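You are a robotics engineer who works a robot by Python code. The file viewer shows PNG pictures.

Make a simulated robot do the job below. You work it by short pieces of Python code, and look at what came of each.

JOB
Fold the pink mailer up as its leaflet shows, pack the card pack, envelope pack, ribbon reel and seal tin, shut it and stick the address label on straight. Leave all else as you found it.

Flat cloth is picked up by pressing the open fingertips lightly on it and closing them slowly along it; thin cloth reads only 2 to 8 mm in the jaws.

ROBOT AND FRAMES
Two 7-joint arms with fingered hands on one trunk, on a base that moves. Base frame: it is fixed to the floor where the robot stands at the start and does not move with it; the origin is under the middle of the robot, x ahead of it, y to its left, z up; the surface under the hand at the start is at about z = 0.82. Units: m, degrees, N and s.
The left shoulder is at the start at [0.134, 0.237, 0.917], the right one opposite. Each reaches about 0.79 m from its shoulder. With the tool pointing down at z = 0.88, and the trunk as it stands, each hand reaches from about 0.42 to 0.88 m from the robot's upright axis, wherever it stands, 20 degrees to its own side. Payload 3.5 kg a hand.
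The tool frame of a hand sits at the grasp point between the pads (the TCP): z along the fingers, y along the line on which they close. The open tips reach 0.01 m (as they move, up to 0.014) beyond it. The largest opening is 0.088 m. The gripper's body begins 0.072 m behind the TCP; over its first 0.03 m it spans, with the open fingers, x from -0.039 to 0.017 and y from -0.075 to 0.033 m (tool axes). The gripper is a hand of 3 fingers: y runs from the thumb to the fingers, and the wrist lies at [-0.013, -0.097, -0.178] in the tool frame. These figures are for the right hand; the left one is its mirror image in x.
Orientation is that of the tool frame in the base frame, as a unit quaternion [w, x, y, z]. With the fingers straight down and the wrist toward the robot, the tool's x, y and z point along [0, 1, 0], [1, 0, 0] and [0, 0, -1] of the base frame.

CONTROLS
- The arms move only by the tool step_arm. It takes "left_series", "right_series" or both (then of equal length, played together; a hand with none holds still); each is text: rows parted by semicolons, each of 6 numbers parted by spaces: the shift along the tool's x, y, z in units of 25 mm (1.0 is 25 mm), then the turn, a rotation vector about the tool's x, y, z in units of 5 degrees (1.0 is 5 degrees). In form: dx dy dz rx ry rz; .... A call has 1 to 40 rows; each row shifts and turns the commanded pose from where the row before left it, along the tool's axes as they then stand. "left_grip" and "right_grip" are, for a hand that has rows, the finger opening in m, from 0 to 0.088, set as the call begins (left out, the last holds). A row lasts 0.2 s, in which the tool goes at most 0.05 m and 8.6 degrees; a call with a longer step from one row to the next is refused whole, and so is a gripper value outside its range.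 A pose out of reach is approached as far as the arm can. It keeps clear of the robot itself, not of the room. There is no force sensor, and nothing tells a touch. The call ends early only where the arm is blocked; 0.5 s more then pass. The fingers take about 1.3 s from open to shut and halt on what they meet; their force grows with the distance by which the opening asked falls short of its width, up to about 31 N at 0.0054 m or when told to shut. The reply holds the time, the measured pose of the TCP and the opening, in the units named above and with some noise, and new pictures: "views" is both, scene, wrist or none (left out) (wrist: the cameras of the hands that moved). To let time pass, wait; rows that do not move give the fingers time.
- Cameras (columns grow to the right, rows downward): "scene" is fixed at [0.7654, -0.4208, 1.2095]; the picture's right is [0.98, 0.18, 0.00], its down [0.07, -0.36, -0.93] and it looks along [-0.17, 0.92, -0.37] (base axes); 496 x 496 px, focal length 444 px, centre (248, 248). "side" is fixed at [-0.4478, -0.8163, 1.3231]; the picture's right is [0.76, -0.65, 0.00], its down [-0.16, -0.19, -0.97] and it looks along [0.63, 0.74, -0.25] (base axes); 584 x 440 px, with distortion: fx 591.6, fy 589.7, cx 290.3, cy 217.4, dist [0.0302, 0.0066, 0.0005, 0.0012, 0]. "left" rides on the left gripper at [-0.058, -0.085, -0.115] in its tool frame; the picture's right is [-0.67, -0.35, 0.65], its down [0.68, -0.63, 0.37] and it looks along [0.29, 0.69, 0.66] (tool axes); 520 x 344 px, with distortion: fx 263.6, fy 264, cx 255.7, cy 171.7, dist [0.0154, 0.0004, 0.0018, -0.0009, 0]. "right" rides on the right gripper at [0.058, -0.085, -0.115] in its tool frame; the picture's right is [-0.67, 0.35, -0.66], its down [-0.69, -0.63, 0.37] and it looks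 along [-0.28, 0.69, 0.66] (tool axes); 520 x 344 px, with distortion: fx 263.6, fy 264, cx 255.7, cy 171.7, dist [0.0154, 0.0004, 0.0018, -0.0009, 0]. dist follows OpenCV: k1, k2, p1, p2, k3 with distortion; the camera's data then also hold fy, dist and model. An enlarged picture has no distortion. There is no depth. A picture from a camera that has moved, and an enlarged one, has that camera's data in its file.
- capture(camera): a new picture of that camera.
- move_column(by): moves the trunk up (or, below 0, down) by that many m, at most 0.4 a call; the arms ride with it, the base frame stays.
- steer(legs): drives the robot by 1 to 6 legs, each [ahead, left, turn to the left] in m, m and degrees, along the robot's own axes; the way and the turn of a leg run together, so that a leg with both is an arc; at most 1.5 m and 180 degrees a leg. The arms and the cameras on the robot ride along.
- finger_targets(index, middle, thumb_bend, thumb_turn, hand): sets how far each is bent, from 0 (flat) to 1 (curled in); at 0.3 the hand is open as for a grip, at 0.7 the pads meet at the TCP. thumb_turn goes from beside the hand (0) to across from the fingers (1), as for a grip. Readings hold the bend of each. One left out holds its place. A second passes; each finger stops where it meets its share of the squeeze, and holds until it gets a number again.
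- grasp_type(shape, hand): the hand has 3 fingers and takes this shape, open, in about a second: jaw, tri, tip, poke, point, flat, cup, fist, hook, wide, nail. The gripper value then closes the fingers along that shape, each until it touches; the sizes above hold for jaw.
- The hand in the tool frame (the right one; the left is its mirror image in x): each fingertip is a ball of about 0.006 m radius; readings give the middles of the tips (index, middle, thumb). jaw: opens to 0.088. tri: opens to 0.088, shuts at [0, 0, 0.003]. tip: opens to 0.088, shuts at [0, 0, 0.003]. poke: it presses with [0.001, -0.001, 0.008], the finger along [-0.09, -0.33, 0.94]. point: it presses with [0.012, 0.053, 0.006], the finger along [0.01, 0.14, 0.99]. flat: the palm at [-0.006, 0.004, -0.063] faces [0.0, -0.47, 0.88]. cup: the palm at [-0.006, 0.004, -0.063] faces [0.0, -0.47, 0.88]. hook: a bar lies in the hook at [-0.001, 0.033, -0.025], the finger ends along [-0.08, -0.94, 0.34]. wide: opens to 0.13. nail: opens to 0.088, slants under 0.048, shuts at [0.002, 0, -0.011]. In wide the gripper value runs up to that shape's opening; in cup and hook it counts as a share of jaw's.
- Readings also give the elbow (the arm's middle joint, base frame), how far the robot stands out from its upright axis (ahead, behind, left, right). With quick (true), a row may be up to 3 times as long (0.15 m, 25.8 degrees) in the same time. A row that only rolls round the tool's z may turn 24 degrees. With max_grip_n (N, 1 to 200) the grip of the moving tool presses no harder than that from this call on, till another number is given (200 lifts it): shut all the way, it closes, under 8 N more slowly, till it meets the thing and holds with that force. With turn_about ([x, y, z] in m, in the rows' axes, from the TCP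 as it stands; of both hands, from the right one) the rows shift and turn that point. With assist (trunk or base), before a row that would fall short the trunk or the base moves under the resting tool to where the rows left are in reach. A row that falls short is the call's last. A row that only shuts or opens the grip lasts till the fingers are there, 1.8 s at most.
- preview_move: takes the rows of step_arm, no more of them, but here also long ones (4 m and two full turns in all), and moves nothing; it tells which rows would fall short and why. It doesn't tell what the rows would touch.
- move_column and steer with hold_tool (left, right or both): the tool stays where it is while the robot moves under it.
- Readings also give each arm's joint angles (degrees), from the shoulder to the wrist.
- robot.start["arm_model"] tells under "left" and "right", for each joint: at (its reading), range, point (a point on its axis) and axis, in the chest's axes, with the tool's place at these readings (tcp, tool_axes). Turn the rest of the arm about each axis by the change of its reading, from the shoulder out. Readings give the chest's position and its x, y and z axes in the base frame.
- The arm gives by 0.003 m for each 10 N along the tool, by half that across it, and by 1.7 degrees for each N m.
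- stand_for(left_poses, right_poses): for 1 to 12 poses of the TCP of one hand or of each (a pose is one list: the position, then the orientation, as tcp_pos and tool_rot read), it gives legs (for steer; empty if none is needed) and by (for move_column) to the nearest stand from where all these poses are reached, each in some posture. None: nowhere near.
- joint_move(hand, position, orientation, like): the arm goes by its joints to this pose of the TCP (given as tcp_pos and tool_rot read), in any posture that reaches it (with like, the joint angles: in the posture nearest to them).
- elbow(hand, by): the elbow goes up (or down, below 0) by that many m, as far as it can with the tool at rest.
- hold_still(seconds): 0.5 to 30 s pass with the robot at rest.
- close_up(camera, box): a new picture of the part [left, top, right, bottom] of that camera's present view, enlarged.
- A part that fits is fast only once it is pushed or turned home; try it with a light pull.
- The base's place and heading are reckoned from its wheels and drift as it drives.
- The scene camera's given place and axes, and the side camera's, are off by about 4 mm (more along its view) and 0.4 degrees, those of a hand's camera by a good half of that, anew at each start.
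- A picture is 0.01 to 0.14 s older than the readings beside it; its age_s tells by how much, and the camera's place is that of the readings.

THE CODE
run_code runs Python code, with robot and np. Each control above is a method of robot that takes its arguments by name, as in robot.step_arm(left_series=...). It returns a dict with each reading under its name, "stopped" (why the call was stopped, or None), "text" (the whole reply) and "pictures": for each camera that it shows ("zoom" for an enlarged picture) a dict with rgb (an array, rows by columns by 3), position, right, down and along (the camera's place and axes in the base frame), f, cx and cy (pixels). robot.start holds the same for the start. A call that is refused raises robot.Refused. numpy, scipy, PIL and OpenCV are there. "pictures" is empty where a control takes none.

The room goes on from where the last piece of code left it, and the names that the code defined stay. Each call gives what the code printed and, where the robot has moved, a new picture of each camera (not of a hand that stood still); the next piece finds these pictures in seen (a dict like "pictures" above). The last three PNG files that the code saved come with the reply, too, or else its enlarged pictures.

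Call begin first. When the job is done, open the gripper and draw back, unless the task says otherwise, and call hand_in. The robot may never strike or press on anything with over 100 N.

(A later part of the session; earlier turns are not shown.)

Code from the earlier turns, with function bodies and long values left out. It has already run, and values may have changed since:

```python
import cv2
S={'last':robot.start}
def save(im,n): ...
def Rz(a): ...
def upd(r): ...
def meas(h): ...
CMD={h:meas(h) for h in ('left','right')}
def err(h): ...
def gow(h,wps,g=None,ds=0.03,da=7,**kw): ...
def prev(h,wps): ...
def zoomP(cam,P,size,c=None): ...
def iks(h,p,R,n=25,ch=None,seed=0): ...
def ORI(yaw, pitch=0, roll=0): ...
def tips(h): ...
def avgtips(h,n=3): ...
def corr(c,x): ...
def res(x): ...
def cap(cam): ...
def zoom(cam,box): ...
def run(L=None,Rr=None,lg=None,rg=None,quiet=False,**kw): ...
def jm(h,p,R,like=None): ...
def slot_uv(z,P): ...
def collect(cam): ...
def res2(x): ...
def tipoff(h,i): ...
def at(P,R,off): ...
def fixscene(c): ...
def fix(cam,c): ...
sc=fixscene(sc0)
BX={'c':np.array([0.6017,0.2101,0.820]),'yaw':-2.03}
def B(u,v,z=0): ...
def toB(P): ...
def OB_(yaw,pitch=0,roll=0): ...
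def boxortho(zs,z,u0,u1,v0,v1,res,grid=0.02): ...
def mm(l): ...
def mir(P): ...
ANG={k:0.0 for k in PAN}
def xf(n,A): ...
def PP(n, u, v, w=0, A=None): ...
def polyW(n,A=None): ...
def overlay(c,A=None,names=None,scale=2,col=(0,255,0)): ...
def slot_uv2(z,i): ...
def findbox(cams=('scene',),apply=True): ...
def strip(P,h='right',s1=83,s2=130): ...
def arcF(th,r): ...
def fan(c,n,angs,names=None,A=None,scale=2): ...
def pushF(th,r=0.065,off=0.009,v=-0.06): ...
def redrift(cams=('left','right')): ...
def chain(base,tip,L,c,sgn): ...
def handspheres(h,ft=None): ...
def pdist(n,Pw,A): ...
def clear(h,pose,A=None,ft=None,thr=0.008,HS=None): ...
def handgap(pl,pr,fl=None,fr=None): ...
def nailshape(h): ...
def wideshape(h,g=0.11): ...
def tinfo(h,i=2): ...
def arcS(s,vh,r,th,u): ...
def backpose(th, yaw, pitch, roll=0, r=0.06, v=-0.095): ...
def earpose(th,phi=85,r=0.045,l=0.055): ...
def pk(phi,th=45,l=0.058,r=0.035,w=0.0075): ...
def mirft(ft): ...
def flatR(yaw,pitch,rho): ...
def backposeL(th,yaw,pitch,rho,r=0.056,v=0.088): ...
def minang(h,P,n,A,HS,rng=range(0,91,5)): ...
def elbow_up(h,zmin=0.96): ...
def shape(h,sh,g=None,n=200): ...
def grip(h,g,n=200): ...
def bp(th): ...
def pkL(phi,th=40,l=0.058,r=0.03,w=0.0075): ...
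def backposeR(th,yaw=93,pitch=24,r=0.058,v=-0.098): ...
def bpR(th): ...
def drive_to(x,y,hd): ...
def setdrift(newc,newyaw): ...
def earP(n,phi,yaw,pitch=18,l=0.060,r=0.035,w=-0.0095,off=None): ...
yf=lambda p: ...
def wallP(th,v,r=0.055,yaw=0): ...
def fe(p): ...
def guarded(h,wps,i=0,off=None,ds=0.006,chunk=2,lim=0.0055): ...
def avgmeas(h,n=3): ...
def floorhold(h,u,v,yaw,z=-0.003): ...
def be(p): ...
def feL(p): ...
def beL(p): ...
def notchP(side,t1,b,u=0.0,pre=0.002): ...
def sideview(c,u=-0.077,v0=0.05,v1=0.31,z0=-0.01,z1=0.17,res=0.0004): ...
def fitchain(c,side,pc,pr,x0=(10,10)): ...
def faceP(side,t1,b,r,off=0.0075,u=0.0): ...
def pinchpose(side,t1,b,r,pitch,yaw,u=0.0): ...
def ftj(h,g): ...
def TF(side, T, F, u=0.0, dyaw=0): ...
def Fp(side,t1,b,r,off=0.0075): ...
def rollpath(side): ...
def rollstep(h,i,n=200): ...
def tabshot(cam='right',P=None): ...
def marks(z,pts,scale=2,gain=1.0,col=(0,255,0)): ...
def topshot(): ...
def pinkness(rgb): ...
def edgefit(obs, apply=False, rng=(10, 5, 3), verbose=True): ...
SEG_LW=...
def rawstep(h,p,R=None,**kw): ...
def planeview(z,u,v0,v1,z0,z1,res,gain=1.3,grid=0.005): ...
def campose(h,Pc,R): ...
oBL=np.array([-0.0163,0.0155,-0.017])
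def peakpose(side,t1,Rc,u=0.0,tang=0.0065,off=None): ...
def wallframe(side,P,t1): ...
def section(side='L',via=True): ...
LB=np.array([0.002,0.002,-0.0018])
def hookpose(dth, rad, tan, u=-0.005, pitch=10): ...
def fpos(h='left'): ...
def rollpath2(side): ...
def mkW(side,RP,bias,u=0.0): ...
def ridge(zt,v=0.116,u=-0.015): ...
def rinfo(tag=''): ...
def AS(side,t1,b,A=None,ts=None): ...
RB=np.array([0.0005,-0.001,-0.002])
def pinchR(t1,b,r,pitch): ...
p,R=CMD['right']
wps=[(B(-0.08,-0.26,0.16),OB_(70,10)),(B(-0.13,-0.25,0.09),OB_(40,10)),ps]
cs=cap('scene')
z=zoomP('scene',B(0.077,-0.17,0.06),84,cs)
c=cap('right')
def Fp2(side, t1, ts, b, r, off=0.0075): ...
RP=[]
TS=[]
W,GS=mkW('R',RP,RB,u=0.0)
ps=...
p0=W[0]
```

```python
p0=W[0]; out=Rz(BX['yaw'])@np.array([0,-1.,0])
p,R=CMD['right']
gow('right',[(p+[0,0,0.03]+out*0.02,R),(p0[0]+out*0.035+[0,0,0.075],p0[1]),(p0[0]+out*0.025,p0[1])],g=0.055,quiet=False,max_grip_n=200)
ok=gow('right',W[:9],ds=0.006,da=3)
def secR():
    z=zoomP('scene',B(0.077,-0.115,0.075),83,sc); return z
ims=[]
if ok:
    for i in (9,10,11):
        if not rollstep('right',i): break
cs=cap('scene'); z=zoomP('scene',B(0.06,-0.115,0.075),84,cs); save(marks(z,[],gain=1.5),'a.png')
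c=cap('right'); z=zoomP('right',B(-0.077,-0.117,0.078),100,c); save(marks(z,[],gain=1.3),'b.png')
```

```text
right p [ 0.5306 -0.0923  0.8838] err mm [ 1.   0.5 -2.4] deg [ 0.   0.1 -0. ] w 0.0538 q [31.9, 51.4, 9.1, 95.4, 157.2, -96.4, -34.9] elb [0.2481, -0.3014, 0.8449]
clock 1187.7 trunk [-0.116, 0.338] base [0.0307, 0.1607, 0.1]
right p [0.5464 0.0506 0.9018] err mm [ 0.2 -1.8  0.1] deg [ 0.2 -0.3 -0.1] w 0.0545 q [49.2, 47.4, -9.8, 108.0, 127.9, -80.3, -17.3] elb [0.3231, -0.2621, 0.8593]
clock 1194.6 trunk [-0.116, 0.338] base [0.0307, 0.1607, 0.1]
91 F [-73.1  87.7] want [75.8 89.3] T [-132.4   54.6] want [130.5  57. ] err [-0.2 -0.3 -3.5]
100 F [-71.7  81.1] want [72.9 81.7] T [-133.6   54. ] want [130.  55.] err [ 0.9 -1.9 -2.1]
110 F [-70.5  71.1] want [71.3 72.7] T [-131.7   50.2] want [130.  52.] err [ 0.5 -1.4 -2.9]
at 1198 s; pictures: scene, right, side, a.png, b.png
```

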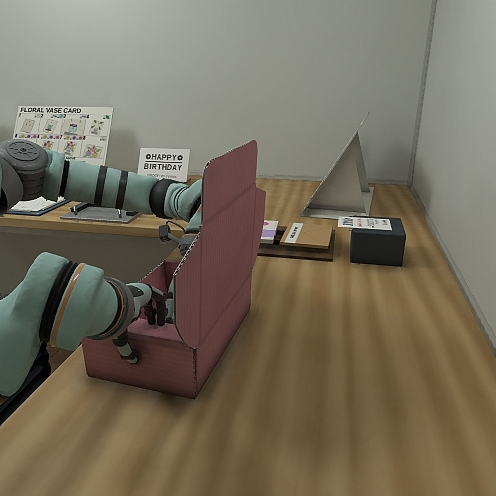

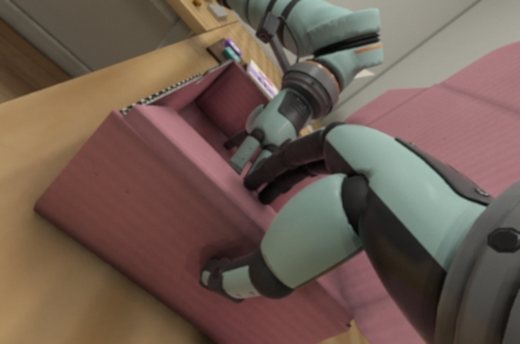

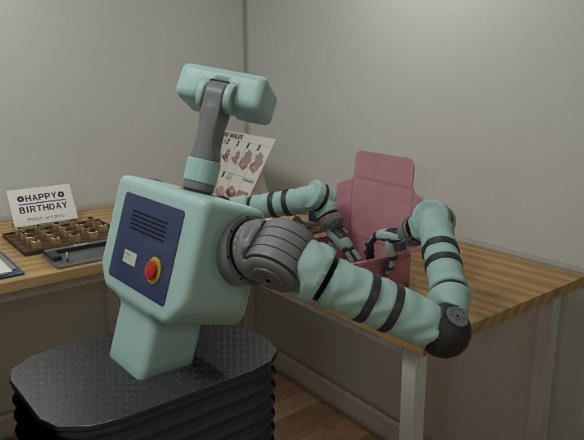

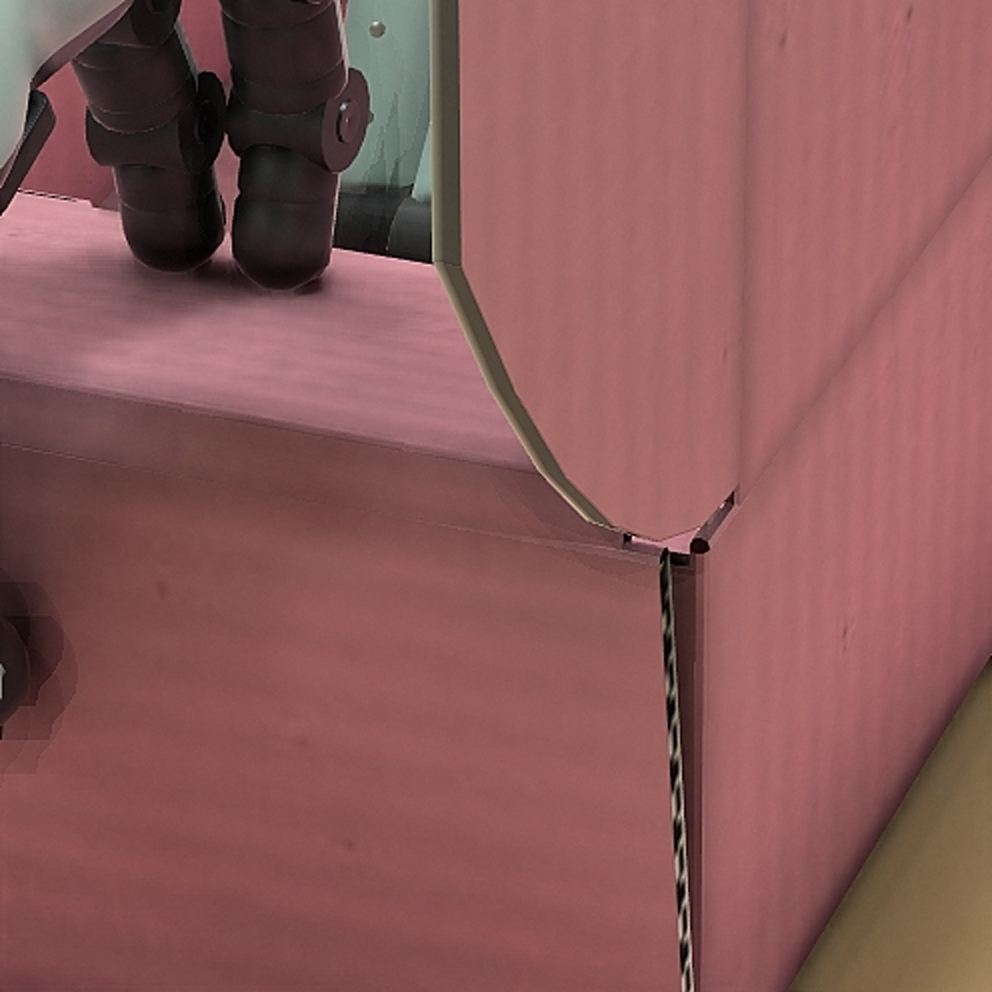

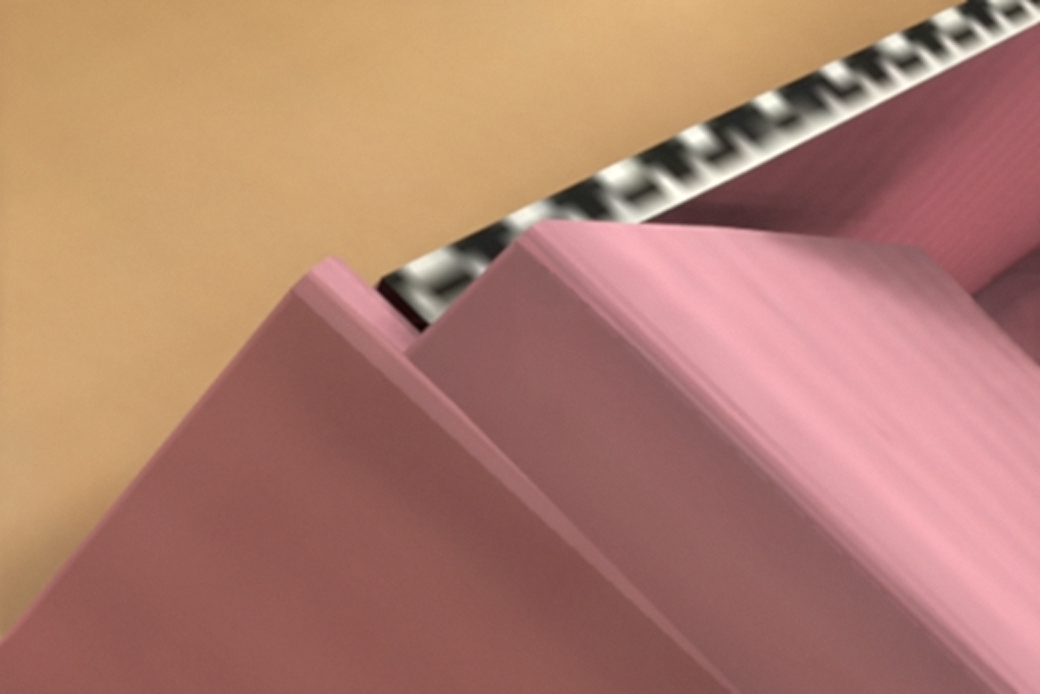

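```python
RP=[]
for b,zT,r in [(120,0.051,0.047),(130,0.047,0.047),(140,0.043,0.048),(150,0.039,0.048),(158,0.035,0.048),(166,0.032,0.049),(173,0.030,0.050),(180,0.029,0.050)]:
    RP.append((89,b,np.array([0.130,zT]),Fp2('R',89.5,max(15,b-122),b,r)))
W,GS=mkW('R',RP,RB,u=0.0)
def tabshotL(u=-0.045):
    c2=cap('left'); z=zoomP('left',B(u,-0.113,0.003),87,c2); return np.clip(z['rgb']*2.0,0,255).astype(np.uint8)
def topshotR():
    c=cap('right'); z=zoomP('right',B(-0.077,-0.117,0.078),90,c); return np.clip(z['rgb']*1.3,0,255).astype(np.uint8)
for i in range(8):
    if not rollstep('right',i): break
grip('right',0.0,200); upd(robot.hold_still(seconds=0.5)); print(S['last']['right_width'],np.round(toB(tips('right'))*1000,1).tolist())
a=np.hstack([tabshotL(),topshotR()])
grip('right',0.035,200); b_=np.hstack([tabshotL(),topshotR()])
save(np.vstack([a,b_]),'a.png')
```

```text
120 F [-76.1  64.5] want [75.5 66. ] T [-127.9   49.8] want [130.  51.] err [ 0.5 -0.2 -1.8]
130 F [-77.6  57.4] want [79.  58.5] T [-130.    44.9] want [130.  47.] err [ 0.7 -0.1 -2.1]
140 F [-81.5  50. ] want [82.9 50.9] T [-128.7   42.9] want [130.  43.] err [ 0.4 -0.4 -1.9]
150 F [-86.4  43.9] want [87.9 44.5] T [-130.1   39.3] want [130.  39.] err [ 0.3 -1.3 -2.2]
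158 F [-99.1  37.2] want [92.6 40.1] T [-126.1   33.3] want [130.  35.] err [ 0.7 -2.7 -5. ]
166 F [-101.2   32.9] want [97.7 35.5] T [-126.1   31.2] want [130.  32.] err [-0.  -1.7 -3.8]
173 F [-104.9   29.7] want [102.8  31.9] T [-126.1   27.8] want [130.  30.] err [ 1.1 -2.1 -4.7]
180 F [-108.7   27.4] want [108.3  29.9] T [-126.3   27.4] want [130.  29.] err [ 2.6 -0.9 -4.2]
0.0086 [[-4.4, -110.1, 28.6], [10.6, -110.9, 28.5], [0.3, -126.8, 30.1]]
at 1215 s; pictures: scene, right, side, a.png
```

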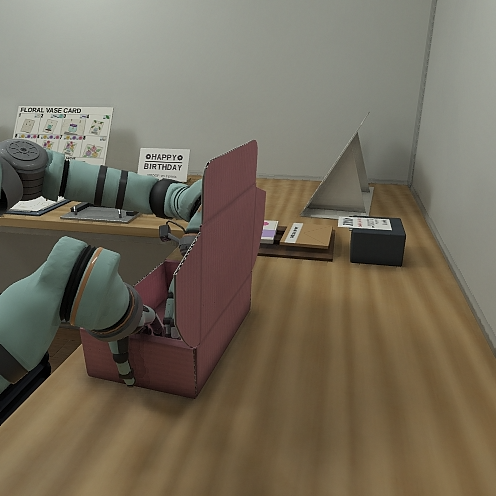

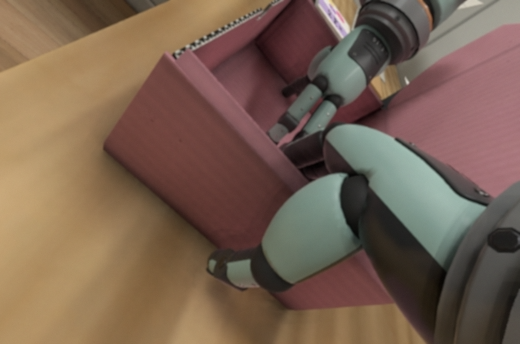

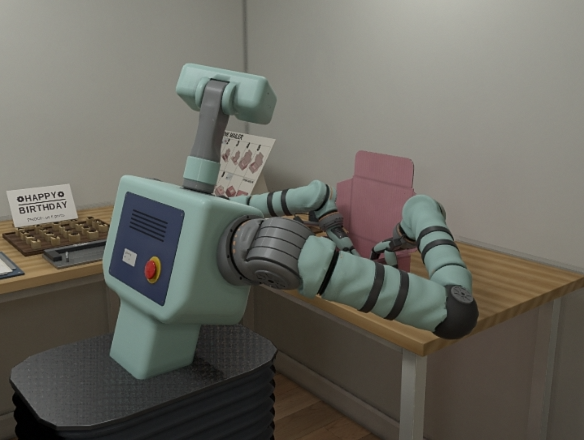

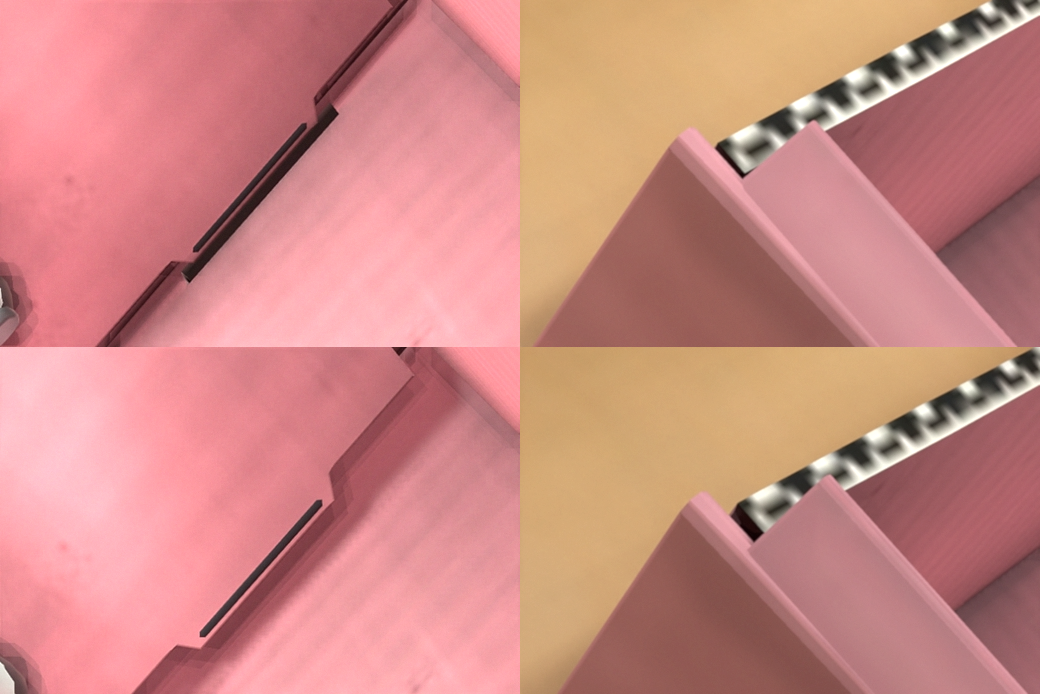

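```python
p,R=CMD['right']
gow('right',[(p+[0,0,0.03],R)],ds=0.008,g=0.06,quiet=True)
gow('right',[(p+[0,0,0.085],R)],ds=0.012,quiet=True)
grip('right',0.05,200); elbow_up('right',0.92)
oFR=np.array(S['last']['right_fingertips'])[:2].mean(0); print(oFR)
def hookR(dth,rad,tan,u=-0.005,pitch=10):
    t=np.radians(dth); Rm=np.array([[np.cos(t),np.sin(t)],[-np.sin(t),np.cos(t)]])
    q=np.array([0.120,0.0015])+Rm@np.array([0.0007-tan,0.0775+rad])
    return at(B(u,-q[0],q[1])-RB,OB_(90,pitch+dth),oFR)
gow('right',[hookR(0,0.025,0.0075),hookR(0,0.010,0.0075)],ds=0.01,quiet=True)
ims=[]
for dth,rad,tan in [(0,0.004,0.0065),(0,0.001,0.0055),(2,0.0005,0.0055),(4,0.0,0.0055),(6,0.0,0.0055),(9,0.0,0.006),(11,-0.001,0.0065),(14,-0.002,0.007)]:
    ps=hookR(dth,rad,tan); gow('right',[ps],ds=0.002,da=1.5,quiet=True)
    print(dth,'want',np.round(toB(ps[0]+ps[1]@oFR+RB)*1000,1),'is',fpos('right'),np.round(err('right')[0]*1000,1))
    ims.append(cap('left')['rgb'][:200,50:310])
save(np.vstack([np.hstack(ims[:4]),np.hstack(ims[4:])]),'a.png'); save(topshotR(),'b.png')
```

```text
[-0.0025  0.0311  0.003 ]
0 want [  -5.  -114.2   83. ] is [  -4.6 -113.6   82.5] [ 0.9 -0.1 -2.4]
0 want [  -5.  -115.2   80. ] is [  -4.7 -114.4   82.4] [ 0.9 -1.   0.1]
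2 want [  -5.  -117.9   79.6] is [  -4.9 -115.4   80.9] [ 0.9  0.2 -1.4]
4 want [  -5.  -120.6   79.1] is [  -5.6 -117.3   83.3] [0.  1.  1.6]
6 want [  -5.  -123.3   79.1] is [  -5.7 -118.5   84. ] [0.4 2.7 2.3]
9 want [  -5.  -126.9   78.9] is [  -5.2 -126.    84.4] [1.5 1.  4.2]
11 want [  -5.  -128.9   77.7] is [  -5.5 -127.4   84.5] [0.9 0.9 4.4]
14 want [  -5.  -132.2   76.3] is [  -5.4 -127.3   83.9] [0.7 2.6 3.5]
at 1227 s; pictures: scene, right, side, a.png, b.png
```

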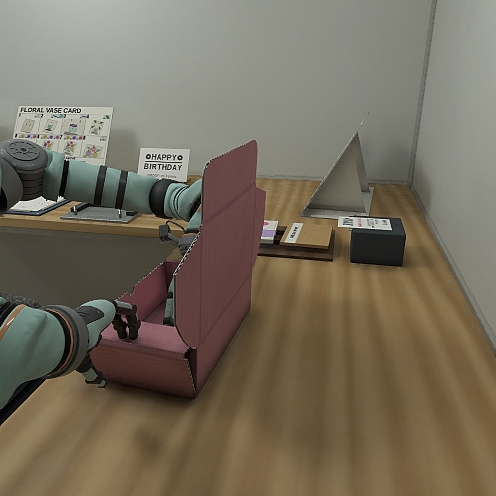

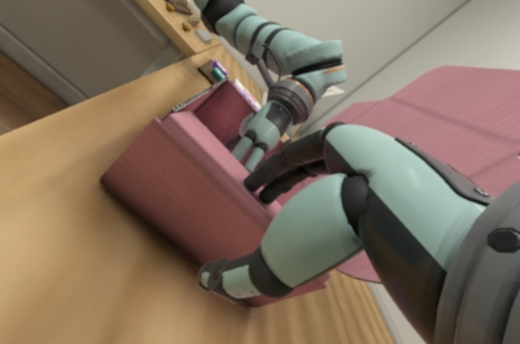

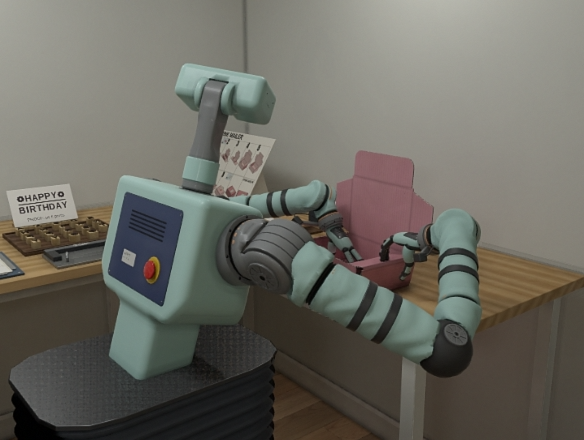

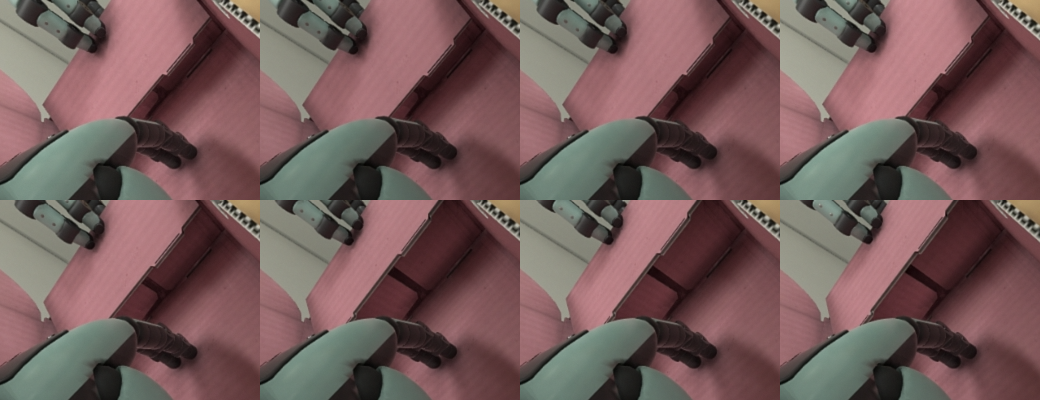

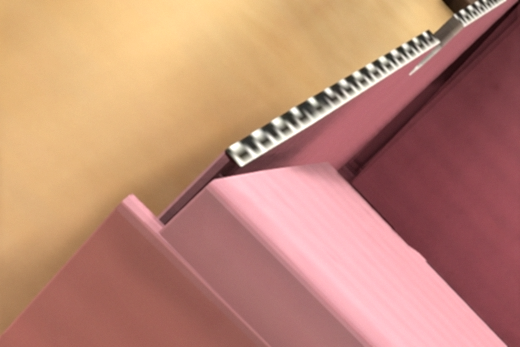

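```python
gow('right',[hookR(12,0.012,0.008)],ds=0.003,quiet=True)
gow('right',[hookR(12,0.05,0.008)],quiet=False)
gow('right',[(B(-0.02,-0.16,0.13),OB_(80,0))]); elbow_up('right',0.96)
ps=campose('right',B(-0.165,-0.17,0.16),OB_(30,0)); print(toB(ps[0]),clear('right',ps,AS('R',72,113,ts=50)))
wps=[(B(-0.06,-0.22,0.12),OB_(50,0)),ps]
r=prev('right',wps)
cs=cap('scene'); z=zoomP('scene',B(0.07,-0.14,0.07),84,cs); save(marks(z,[],gain=1.5),'a.png')
```

```text
right p [ 0.5325 -0.006   0.939 ] err mm [ 0.6  0.2 -1.9] deg [ 0.1  0.  -0.1] w 0.0503 q [53.6, 61.7, -9.2, 108.9, 138.6, -87.9, -10.5] elb [0.3204, -0.3072, 0.9285]
clock 1230.0 trunk [-0.116, 0.338] base [0.0307, 0.1608, 0.1]
right p [0.5203 0.0026 0.9479] err mm [-0.8 -0.9 -2.1] deg [-0.  -0.1 -0.1] w 0.0504 q [72.8, 68.6, -26.8, 114.7, 130.9, -95.6, 16.7] elb [0.3496, -0.3012, 1.0034]
clock 1231.3 trunk [-0.116, 0.338] base [0.0307, 0.1607, 0.1]
[-0.0624 -0.1777  0.045 ] ['sideR-index0 -2o', 'stripR-index0 -2o', 'rollR-index0 3o']
every row is in reach
right fingertips at the last pose, as now bent (base frame): [[0.504, 0.007, 0.859], [0.51, -0.006, 0.86], [0.448, -0.022, 0.859]]
at 1231 s; pictures: scene, right, side, a.png
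```

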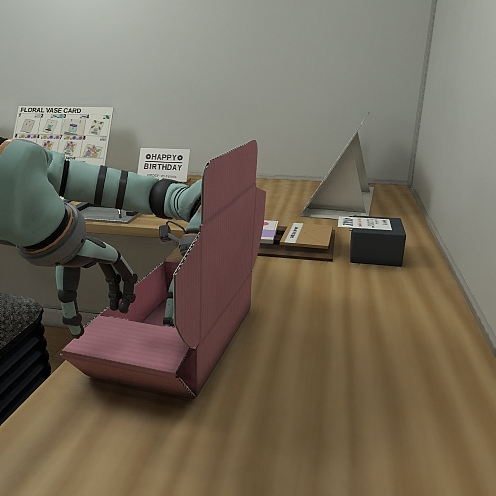

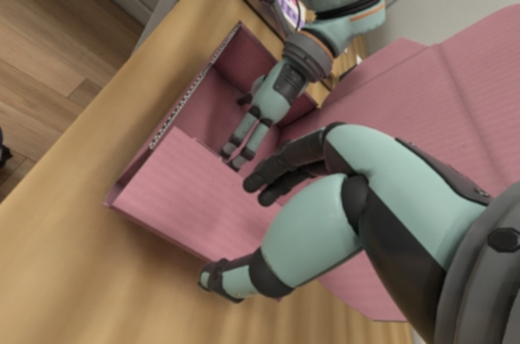

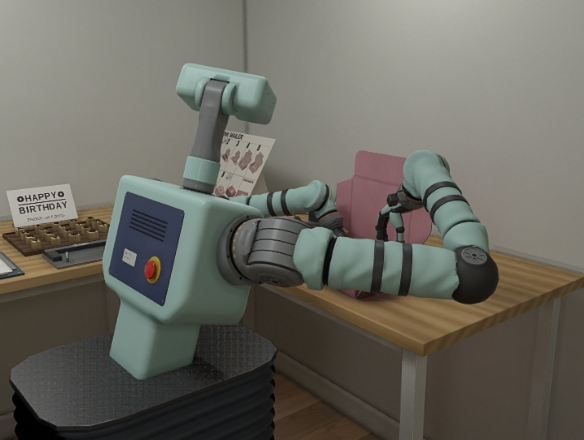

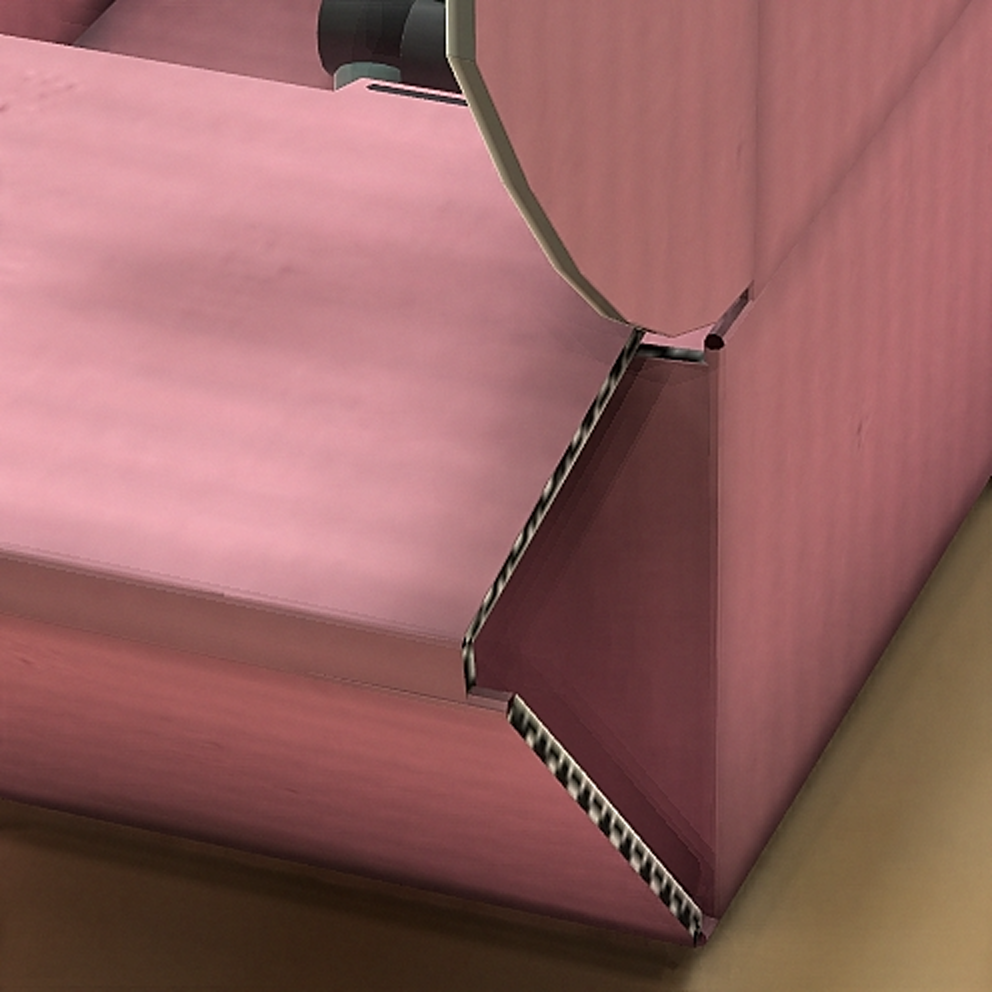

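```python
save(planeview(z,0.0765,-0.19,-0.11,0.03,0.095,0.0001,gain=1.5,grid=0.01),'a.png')
```

```text
at 1231 s; pictures: a.png
```

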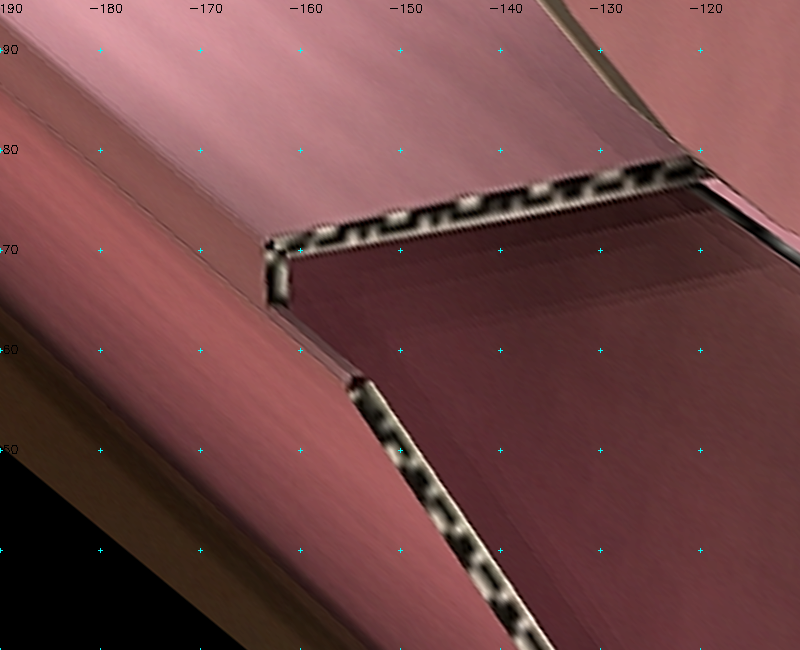

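```python
RP=[]
for ts,b,zT,r in [(35,114,0.055,0.046),(37,124,0.050,0.046),(42,133,0.046,0.047),(52,142,0.041,0.048),(63,150,0.037,0.049),(74,158,0.033,0.050),(80,166,0.029,0.051),(70,173,0.027,0.051),(75,180,0.026,0.052)]:
    RP.append((89,b,np.array([0.1285,zT]),Fp2('R',89.5,ts,b,r)))
W,GS=mkW('R',RP,RB,u=0.024); print(np.round(GS,3))
p1=TF('R',(0.180,0.050),(0.130,0.092),u=0.024)[0]; p2=TF('R',(0.152,0.058),(0.100,0.094),u=0.024)[0]; p3=TF('R',(0.130,0.058),(0.073,0.085),u=0.024)[0]
r=prev('right',[(p1[0]+[0,-0.01,0.04],p1[1]),p1,p2,p3,W[0]])
gow('right',[(p1[0]+[0,-0.01,0.04],p1[1]),p1],g=0.05,quiet=False)
gow('right',[p2,p3],ds=0.006,da=3,quiet=True)
for i in (0,1): rollstep('right',i)
SEG_RW=[(tuple(np.array(a)*[1,-1,1]),tuple(np.array(b)*[1,-1,1]),tuple(np.array(c_)*[1,-1,1])) for a,b,c_ in SEG_LW]
x0=edgefit([(cap('right'),SEG_RW)])
gow('left',[(B(-0.005,0.028,0.03),OB_(-85)),(B(-0.02,0.01,0.135),OB_(-85))],quiet=True)
shape('left','fist'); RFL=OB_(-85,10)
gow('left',[at(B(-0.042,-0.10,0.128)-LB,RFL,oBL),at(B(-0.042,-0.118,0.100)-LB,RFL,oBL)],ds=0.012,quiet=True); tinfo('left')
x1=edgefit([(cap('right'),SEG_RW)])
print(handgap(meas('left'),meas('right')),np.round(toB(tips('right'))*1000,1))
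c=cap('right'); z=zoomP('right',B(-0.045,-0.117,0.087),160,c); save(marks(z,[np.array([B(-0.0765,-0.1176,0.083),B(0.0,-0.1176,0.083)]),tips('left')[2]]),'a.png')
c2=cap('left'); z=zoomP('left',B(-0.06,-0.117,0.08),120,c2); save(marks(z,[np.array([B(-0.0765,-0.1176,0.083),B(0.0,-0.1176,0.083)])],gain=1.3),'b.png')
```

```text
[0.046 0.043 0.04  0.036 0.032 0.027 0.021 0.015 0.009]
every row is in reach
right fingertips at the last pose, as now bent (base frame): [[0.57, 0.089, 0.889], [0.584, 0.087, 0.89], [0.568, 0.027, 0.873]]
right p [0.5652 0.0002 0.8903] err mm [-0.1 -2.  -2.2] deg [ 0.1 -0.4 -0.1] w 0.0504 q [44.1, 46.6, -3.0, 98.6, 139.9, -85.1, -29.8] elb [0.3064, -0.2662, 0.8457]
clock 1233.5 trunk [-0.116, 0.338] base [0.0307, 0.1607, 0.1]
114 F [-73.6  68.8] want [72.9 70.2] T [-132.    54.9] want [128.5  55. ] err [-0.1 -1.7 -1.6]
124 F [-73.9  61.4] want [75.3 62.4] T [-131.2   48.8] want [128.5  50. ] err [ 0.1 -1.8 -2.5]
edgefit n 37 shift mm [1.1 1.1] dyaw -1.24 med res 0.97
left err [ 2.3  0.8 -2.8] [ 0.  -0.5 -0.2] tipB [ -41.  -119.    97.6] [-0.0156, 0.0152, -0.0157]
edgefit n 26 shift mm [1.6 4.2] dyaw -1.34 med res 0.82
(10, 'palm', 'palm') [[  20.   -72.4   61.1]
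 [  33.9  -71.9   62.2]
 [  25.7 -129.4   49. ]]
at 1247 s; pictures: scene, right, left, side, a.png, b.png
```

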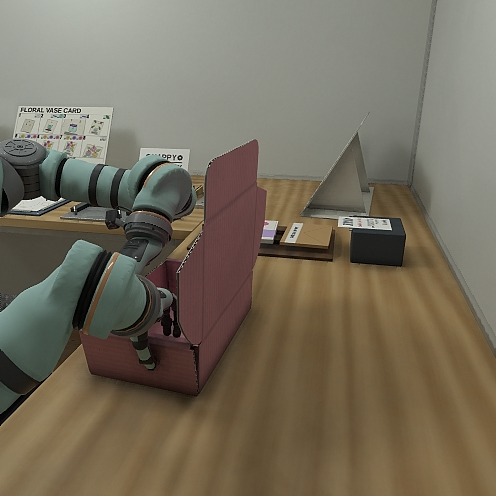

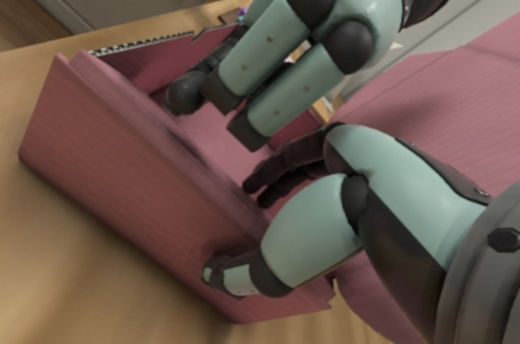

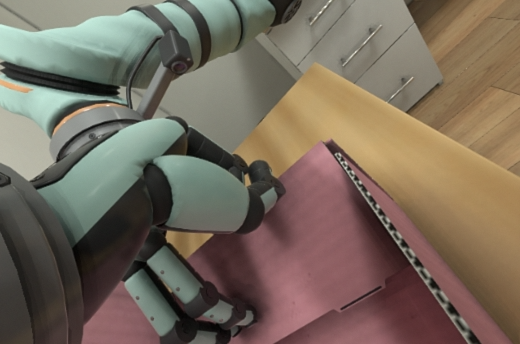

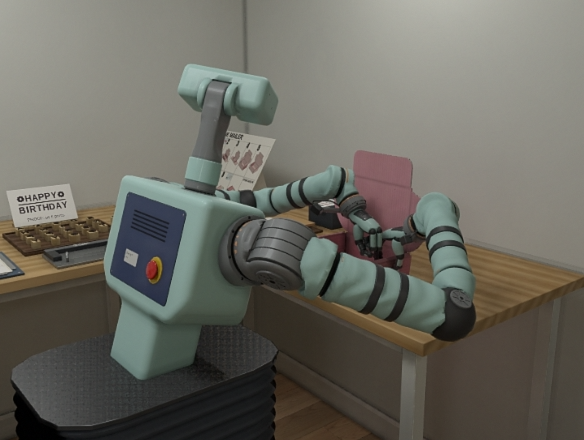

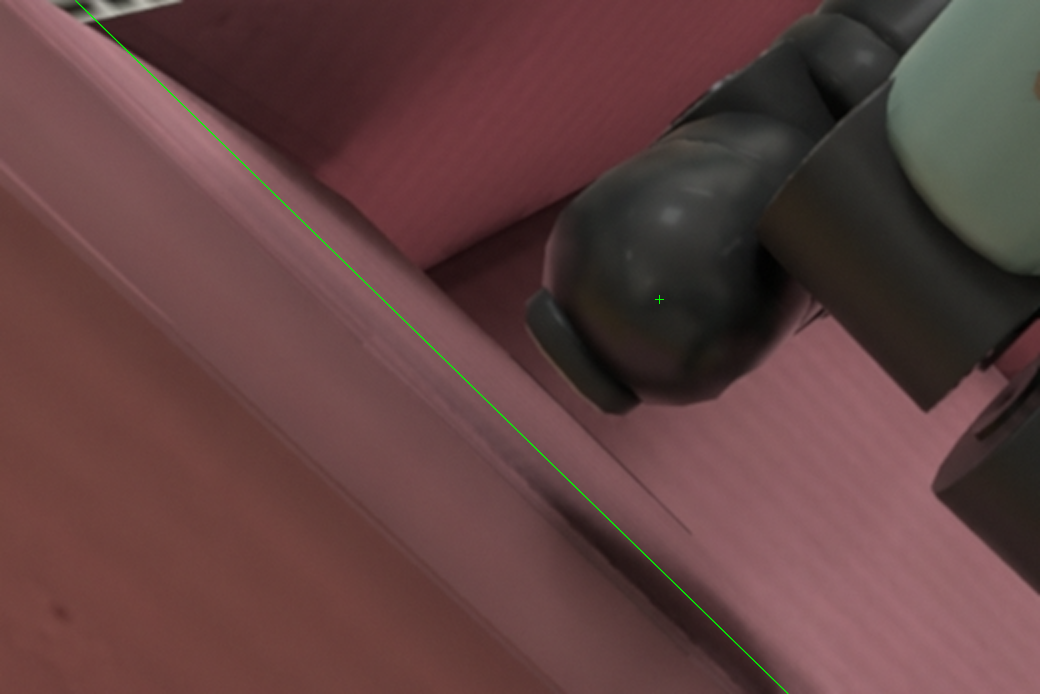

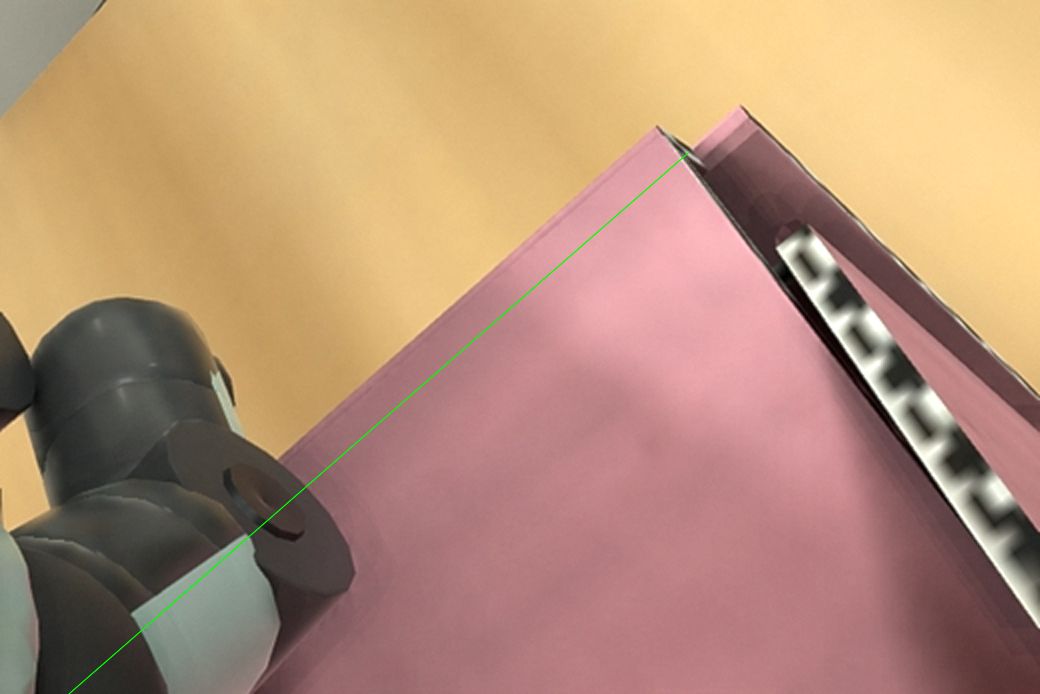

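```python
def linfo(tag=''): print(tag,'L err',np.round(err('left')[0]*1000,1),'ball',np.round(toB(tips('left')[2])*1000,1),'| R F',fpos('right'),'T',np.round(toB(tips('right')[2])*1000,1),'w',S['last']['right_width'])
def fistL(v,zt,ds=0.002): return gow('left',[at(B(-0.042,v,zt)-LB,RFL,oBL)],ds=ds,quiet=True)
fistL(-0.1195,0.091); linfo(); fistL(-0.1195,0.0855); linfo()
BX['c']=BX['c']+np.r_[x1[:2]-x0[:2],0]
fistL(-0.1185,0.082,0.0015); linfo()
W,GS=mkW('R',RP,RB,u=0.024)
ims=[]
for i,(v,zt) in zip((1,2,3),[(-0.118,0.081),(-0.1175,0.080),(-0.117,0.079)]):
    fistL(v,zt); rollstep('right',i); linfo(); ims.append(topshotR())
ims.append(cap('left')['rgb'][:347] if False else cv2.resize(cap('left')['rgb'],(520,347)))
save(np.vstack([np.hstack(ims[:2]),np.hstack(ims[2:])]),'a.png')
```

```text
L err [ 2.5  1.4 -3. ] ball [ -40.9 -119.9   88.4] | R F [ 26.9 -72.2  61.7] T [  25.6 -129.4   49. ] w 0.0458
 L err [ 2.8  1.4 -0.2] ball [ -40.7 -121.3   89. ] | R F [ 26.6 -71.9  61.8] T [  25.2 -129.2   49.1] w 0.0459
 L err [1.6 0.3 4.1] ball [ -42.2 -122.7   90.4] | R F [ 26.3 -75.2  61.7] T [  25.  -132.5   49. ] w 0.0459
124 F [-74.2  60.7] want [75.3 62.4] T [-128.5   50.3] want [128.5  50. ] err [ 0.2 -0.4 -2.3]
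 L err [1.3 1.9 5.8] ball [ -41.8 -116.5   88.2] | R F [ 25.7 -74.2  60.7] T [  23.4 -128.5   50.3] w 0.0414
133 F [-78.8  54.4] want [77.7 55. ] T [-128.2   46.7] want [128.5  46. ] err [ 0.3 -1.6 -1.6]
 L err [3.  0.7 4.7] ball [ -39.9 -117.7   86.4] | R F [ 25.8 -78.8  54.4] T [  23.3 -128.2   46.7] w 0.0385
142 F [-79.7  45.6] want [80.9 47.5] T [-131.8   40. ] want [128.5  41. ] err [-0.1 -1.3 -2.7]
 L err [2.2 2.4 4.9] ball [ -42.3 -115.6   86.6] | R F [ 25.7 -79.7  45.6] T [  23.9 -131.8   40. ] w 0.0391
at 1256 s; pictures: scene, right, left, side, a.png
```

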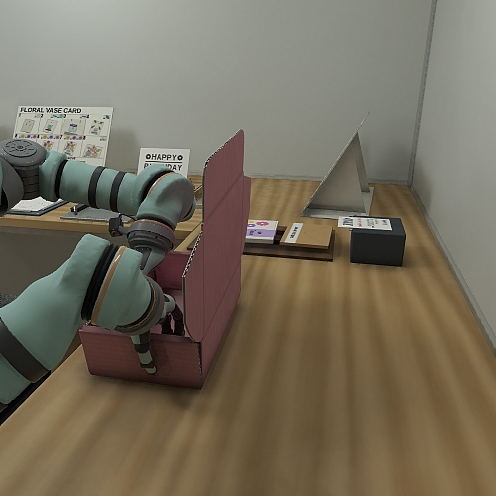

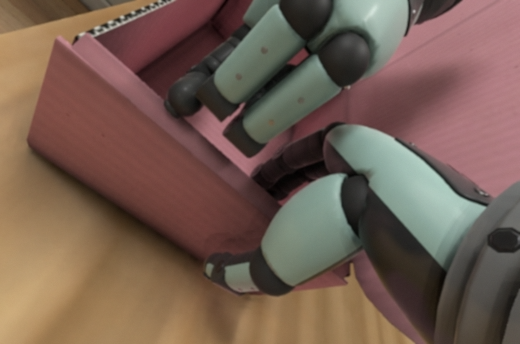

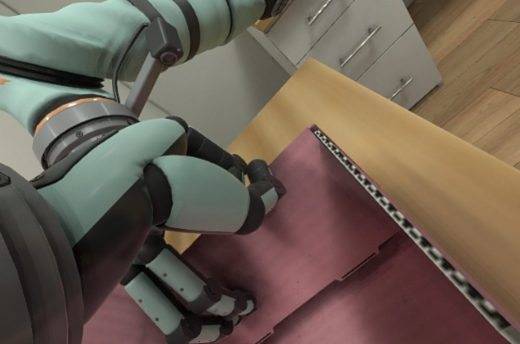

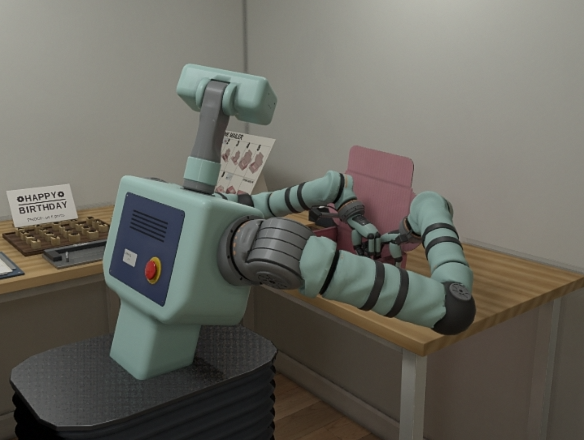

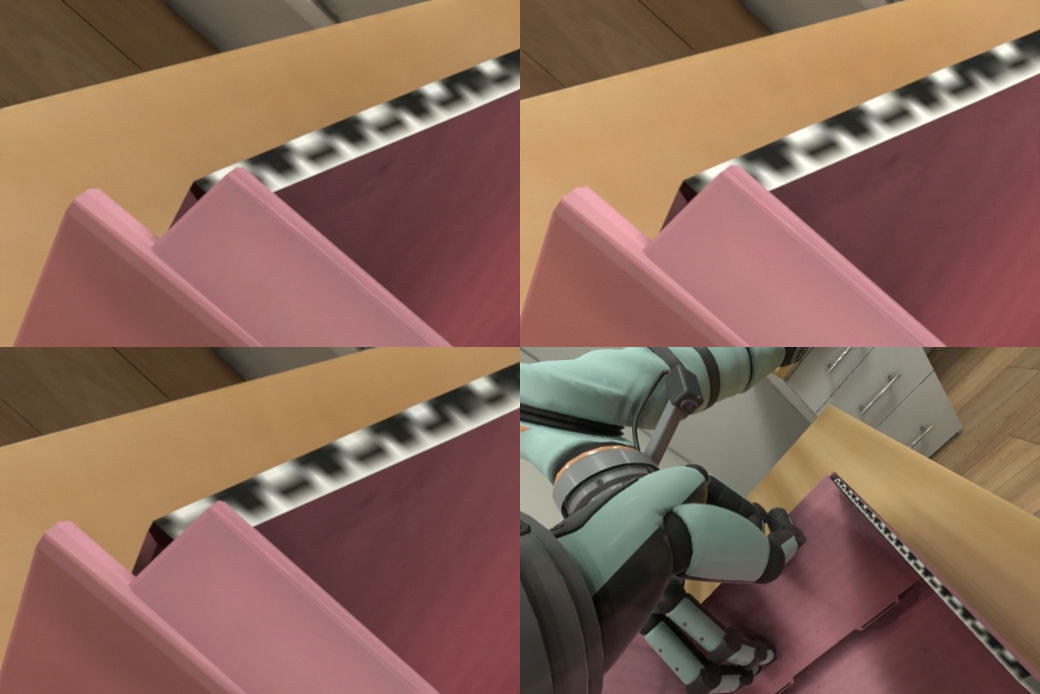

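```python
SEG_BK=[((0.0815,-0.115,0.0012),(0.0815,0.115,0.0012),(0.0815,0,0.04))]
SEG_RB=[((-0.081,-0.1225,0.0012),(0.081,-0.1225,0.0012),(0,-0.1225,0.04))]
def rotBX(dyaw,pivot):
    P=B(*pivot); BX['yaw']+=dyaw; BX['c']=BX['c']+(P-B(*pivot))
rotBX(5,(-0.042,-0.12,0))
cs=cap('scene'); c=cap('right')
edgefit([(cs,SEG_BK+SEG_RB)],rng=(12,6,3)); edgefit([(c,SEG_RB),(cs,SEG_BK)],rng=(12,6,3),apply=True)
ANG.update(sideR=87,stripR=50,rollR=92)
save(overlay(cs),'a.png'); save(overlay(c,ANG,['base','sideR','stripR','front']),'b.png'); save(overlay(cap('left'),ANG,['base','rollR','stripR','front']),'c.png'); linfo()
```

```text
edgefit n 28 shift mm [-4.7  6.4] dyaw 1.55 med res 0.54
edgefit n 24 shift mm [-4.6  5.4] dyaw 1.59 med res 0.33
{'c': array([0.5449, 0.1731, 0.82  ]), 'yaw': np.float64(0.06379092605472403)}
 L err [2.2 2.4 4.9] ball [ -40.5 -119.8   86.6] | R F [ 31.1 -92.   45.6] T [  23.4 -143.5   40. ] w 0.0391
at 1256 s; pictures: a.png, b.png, c.png
```

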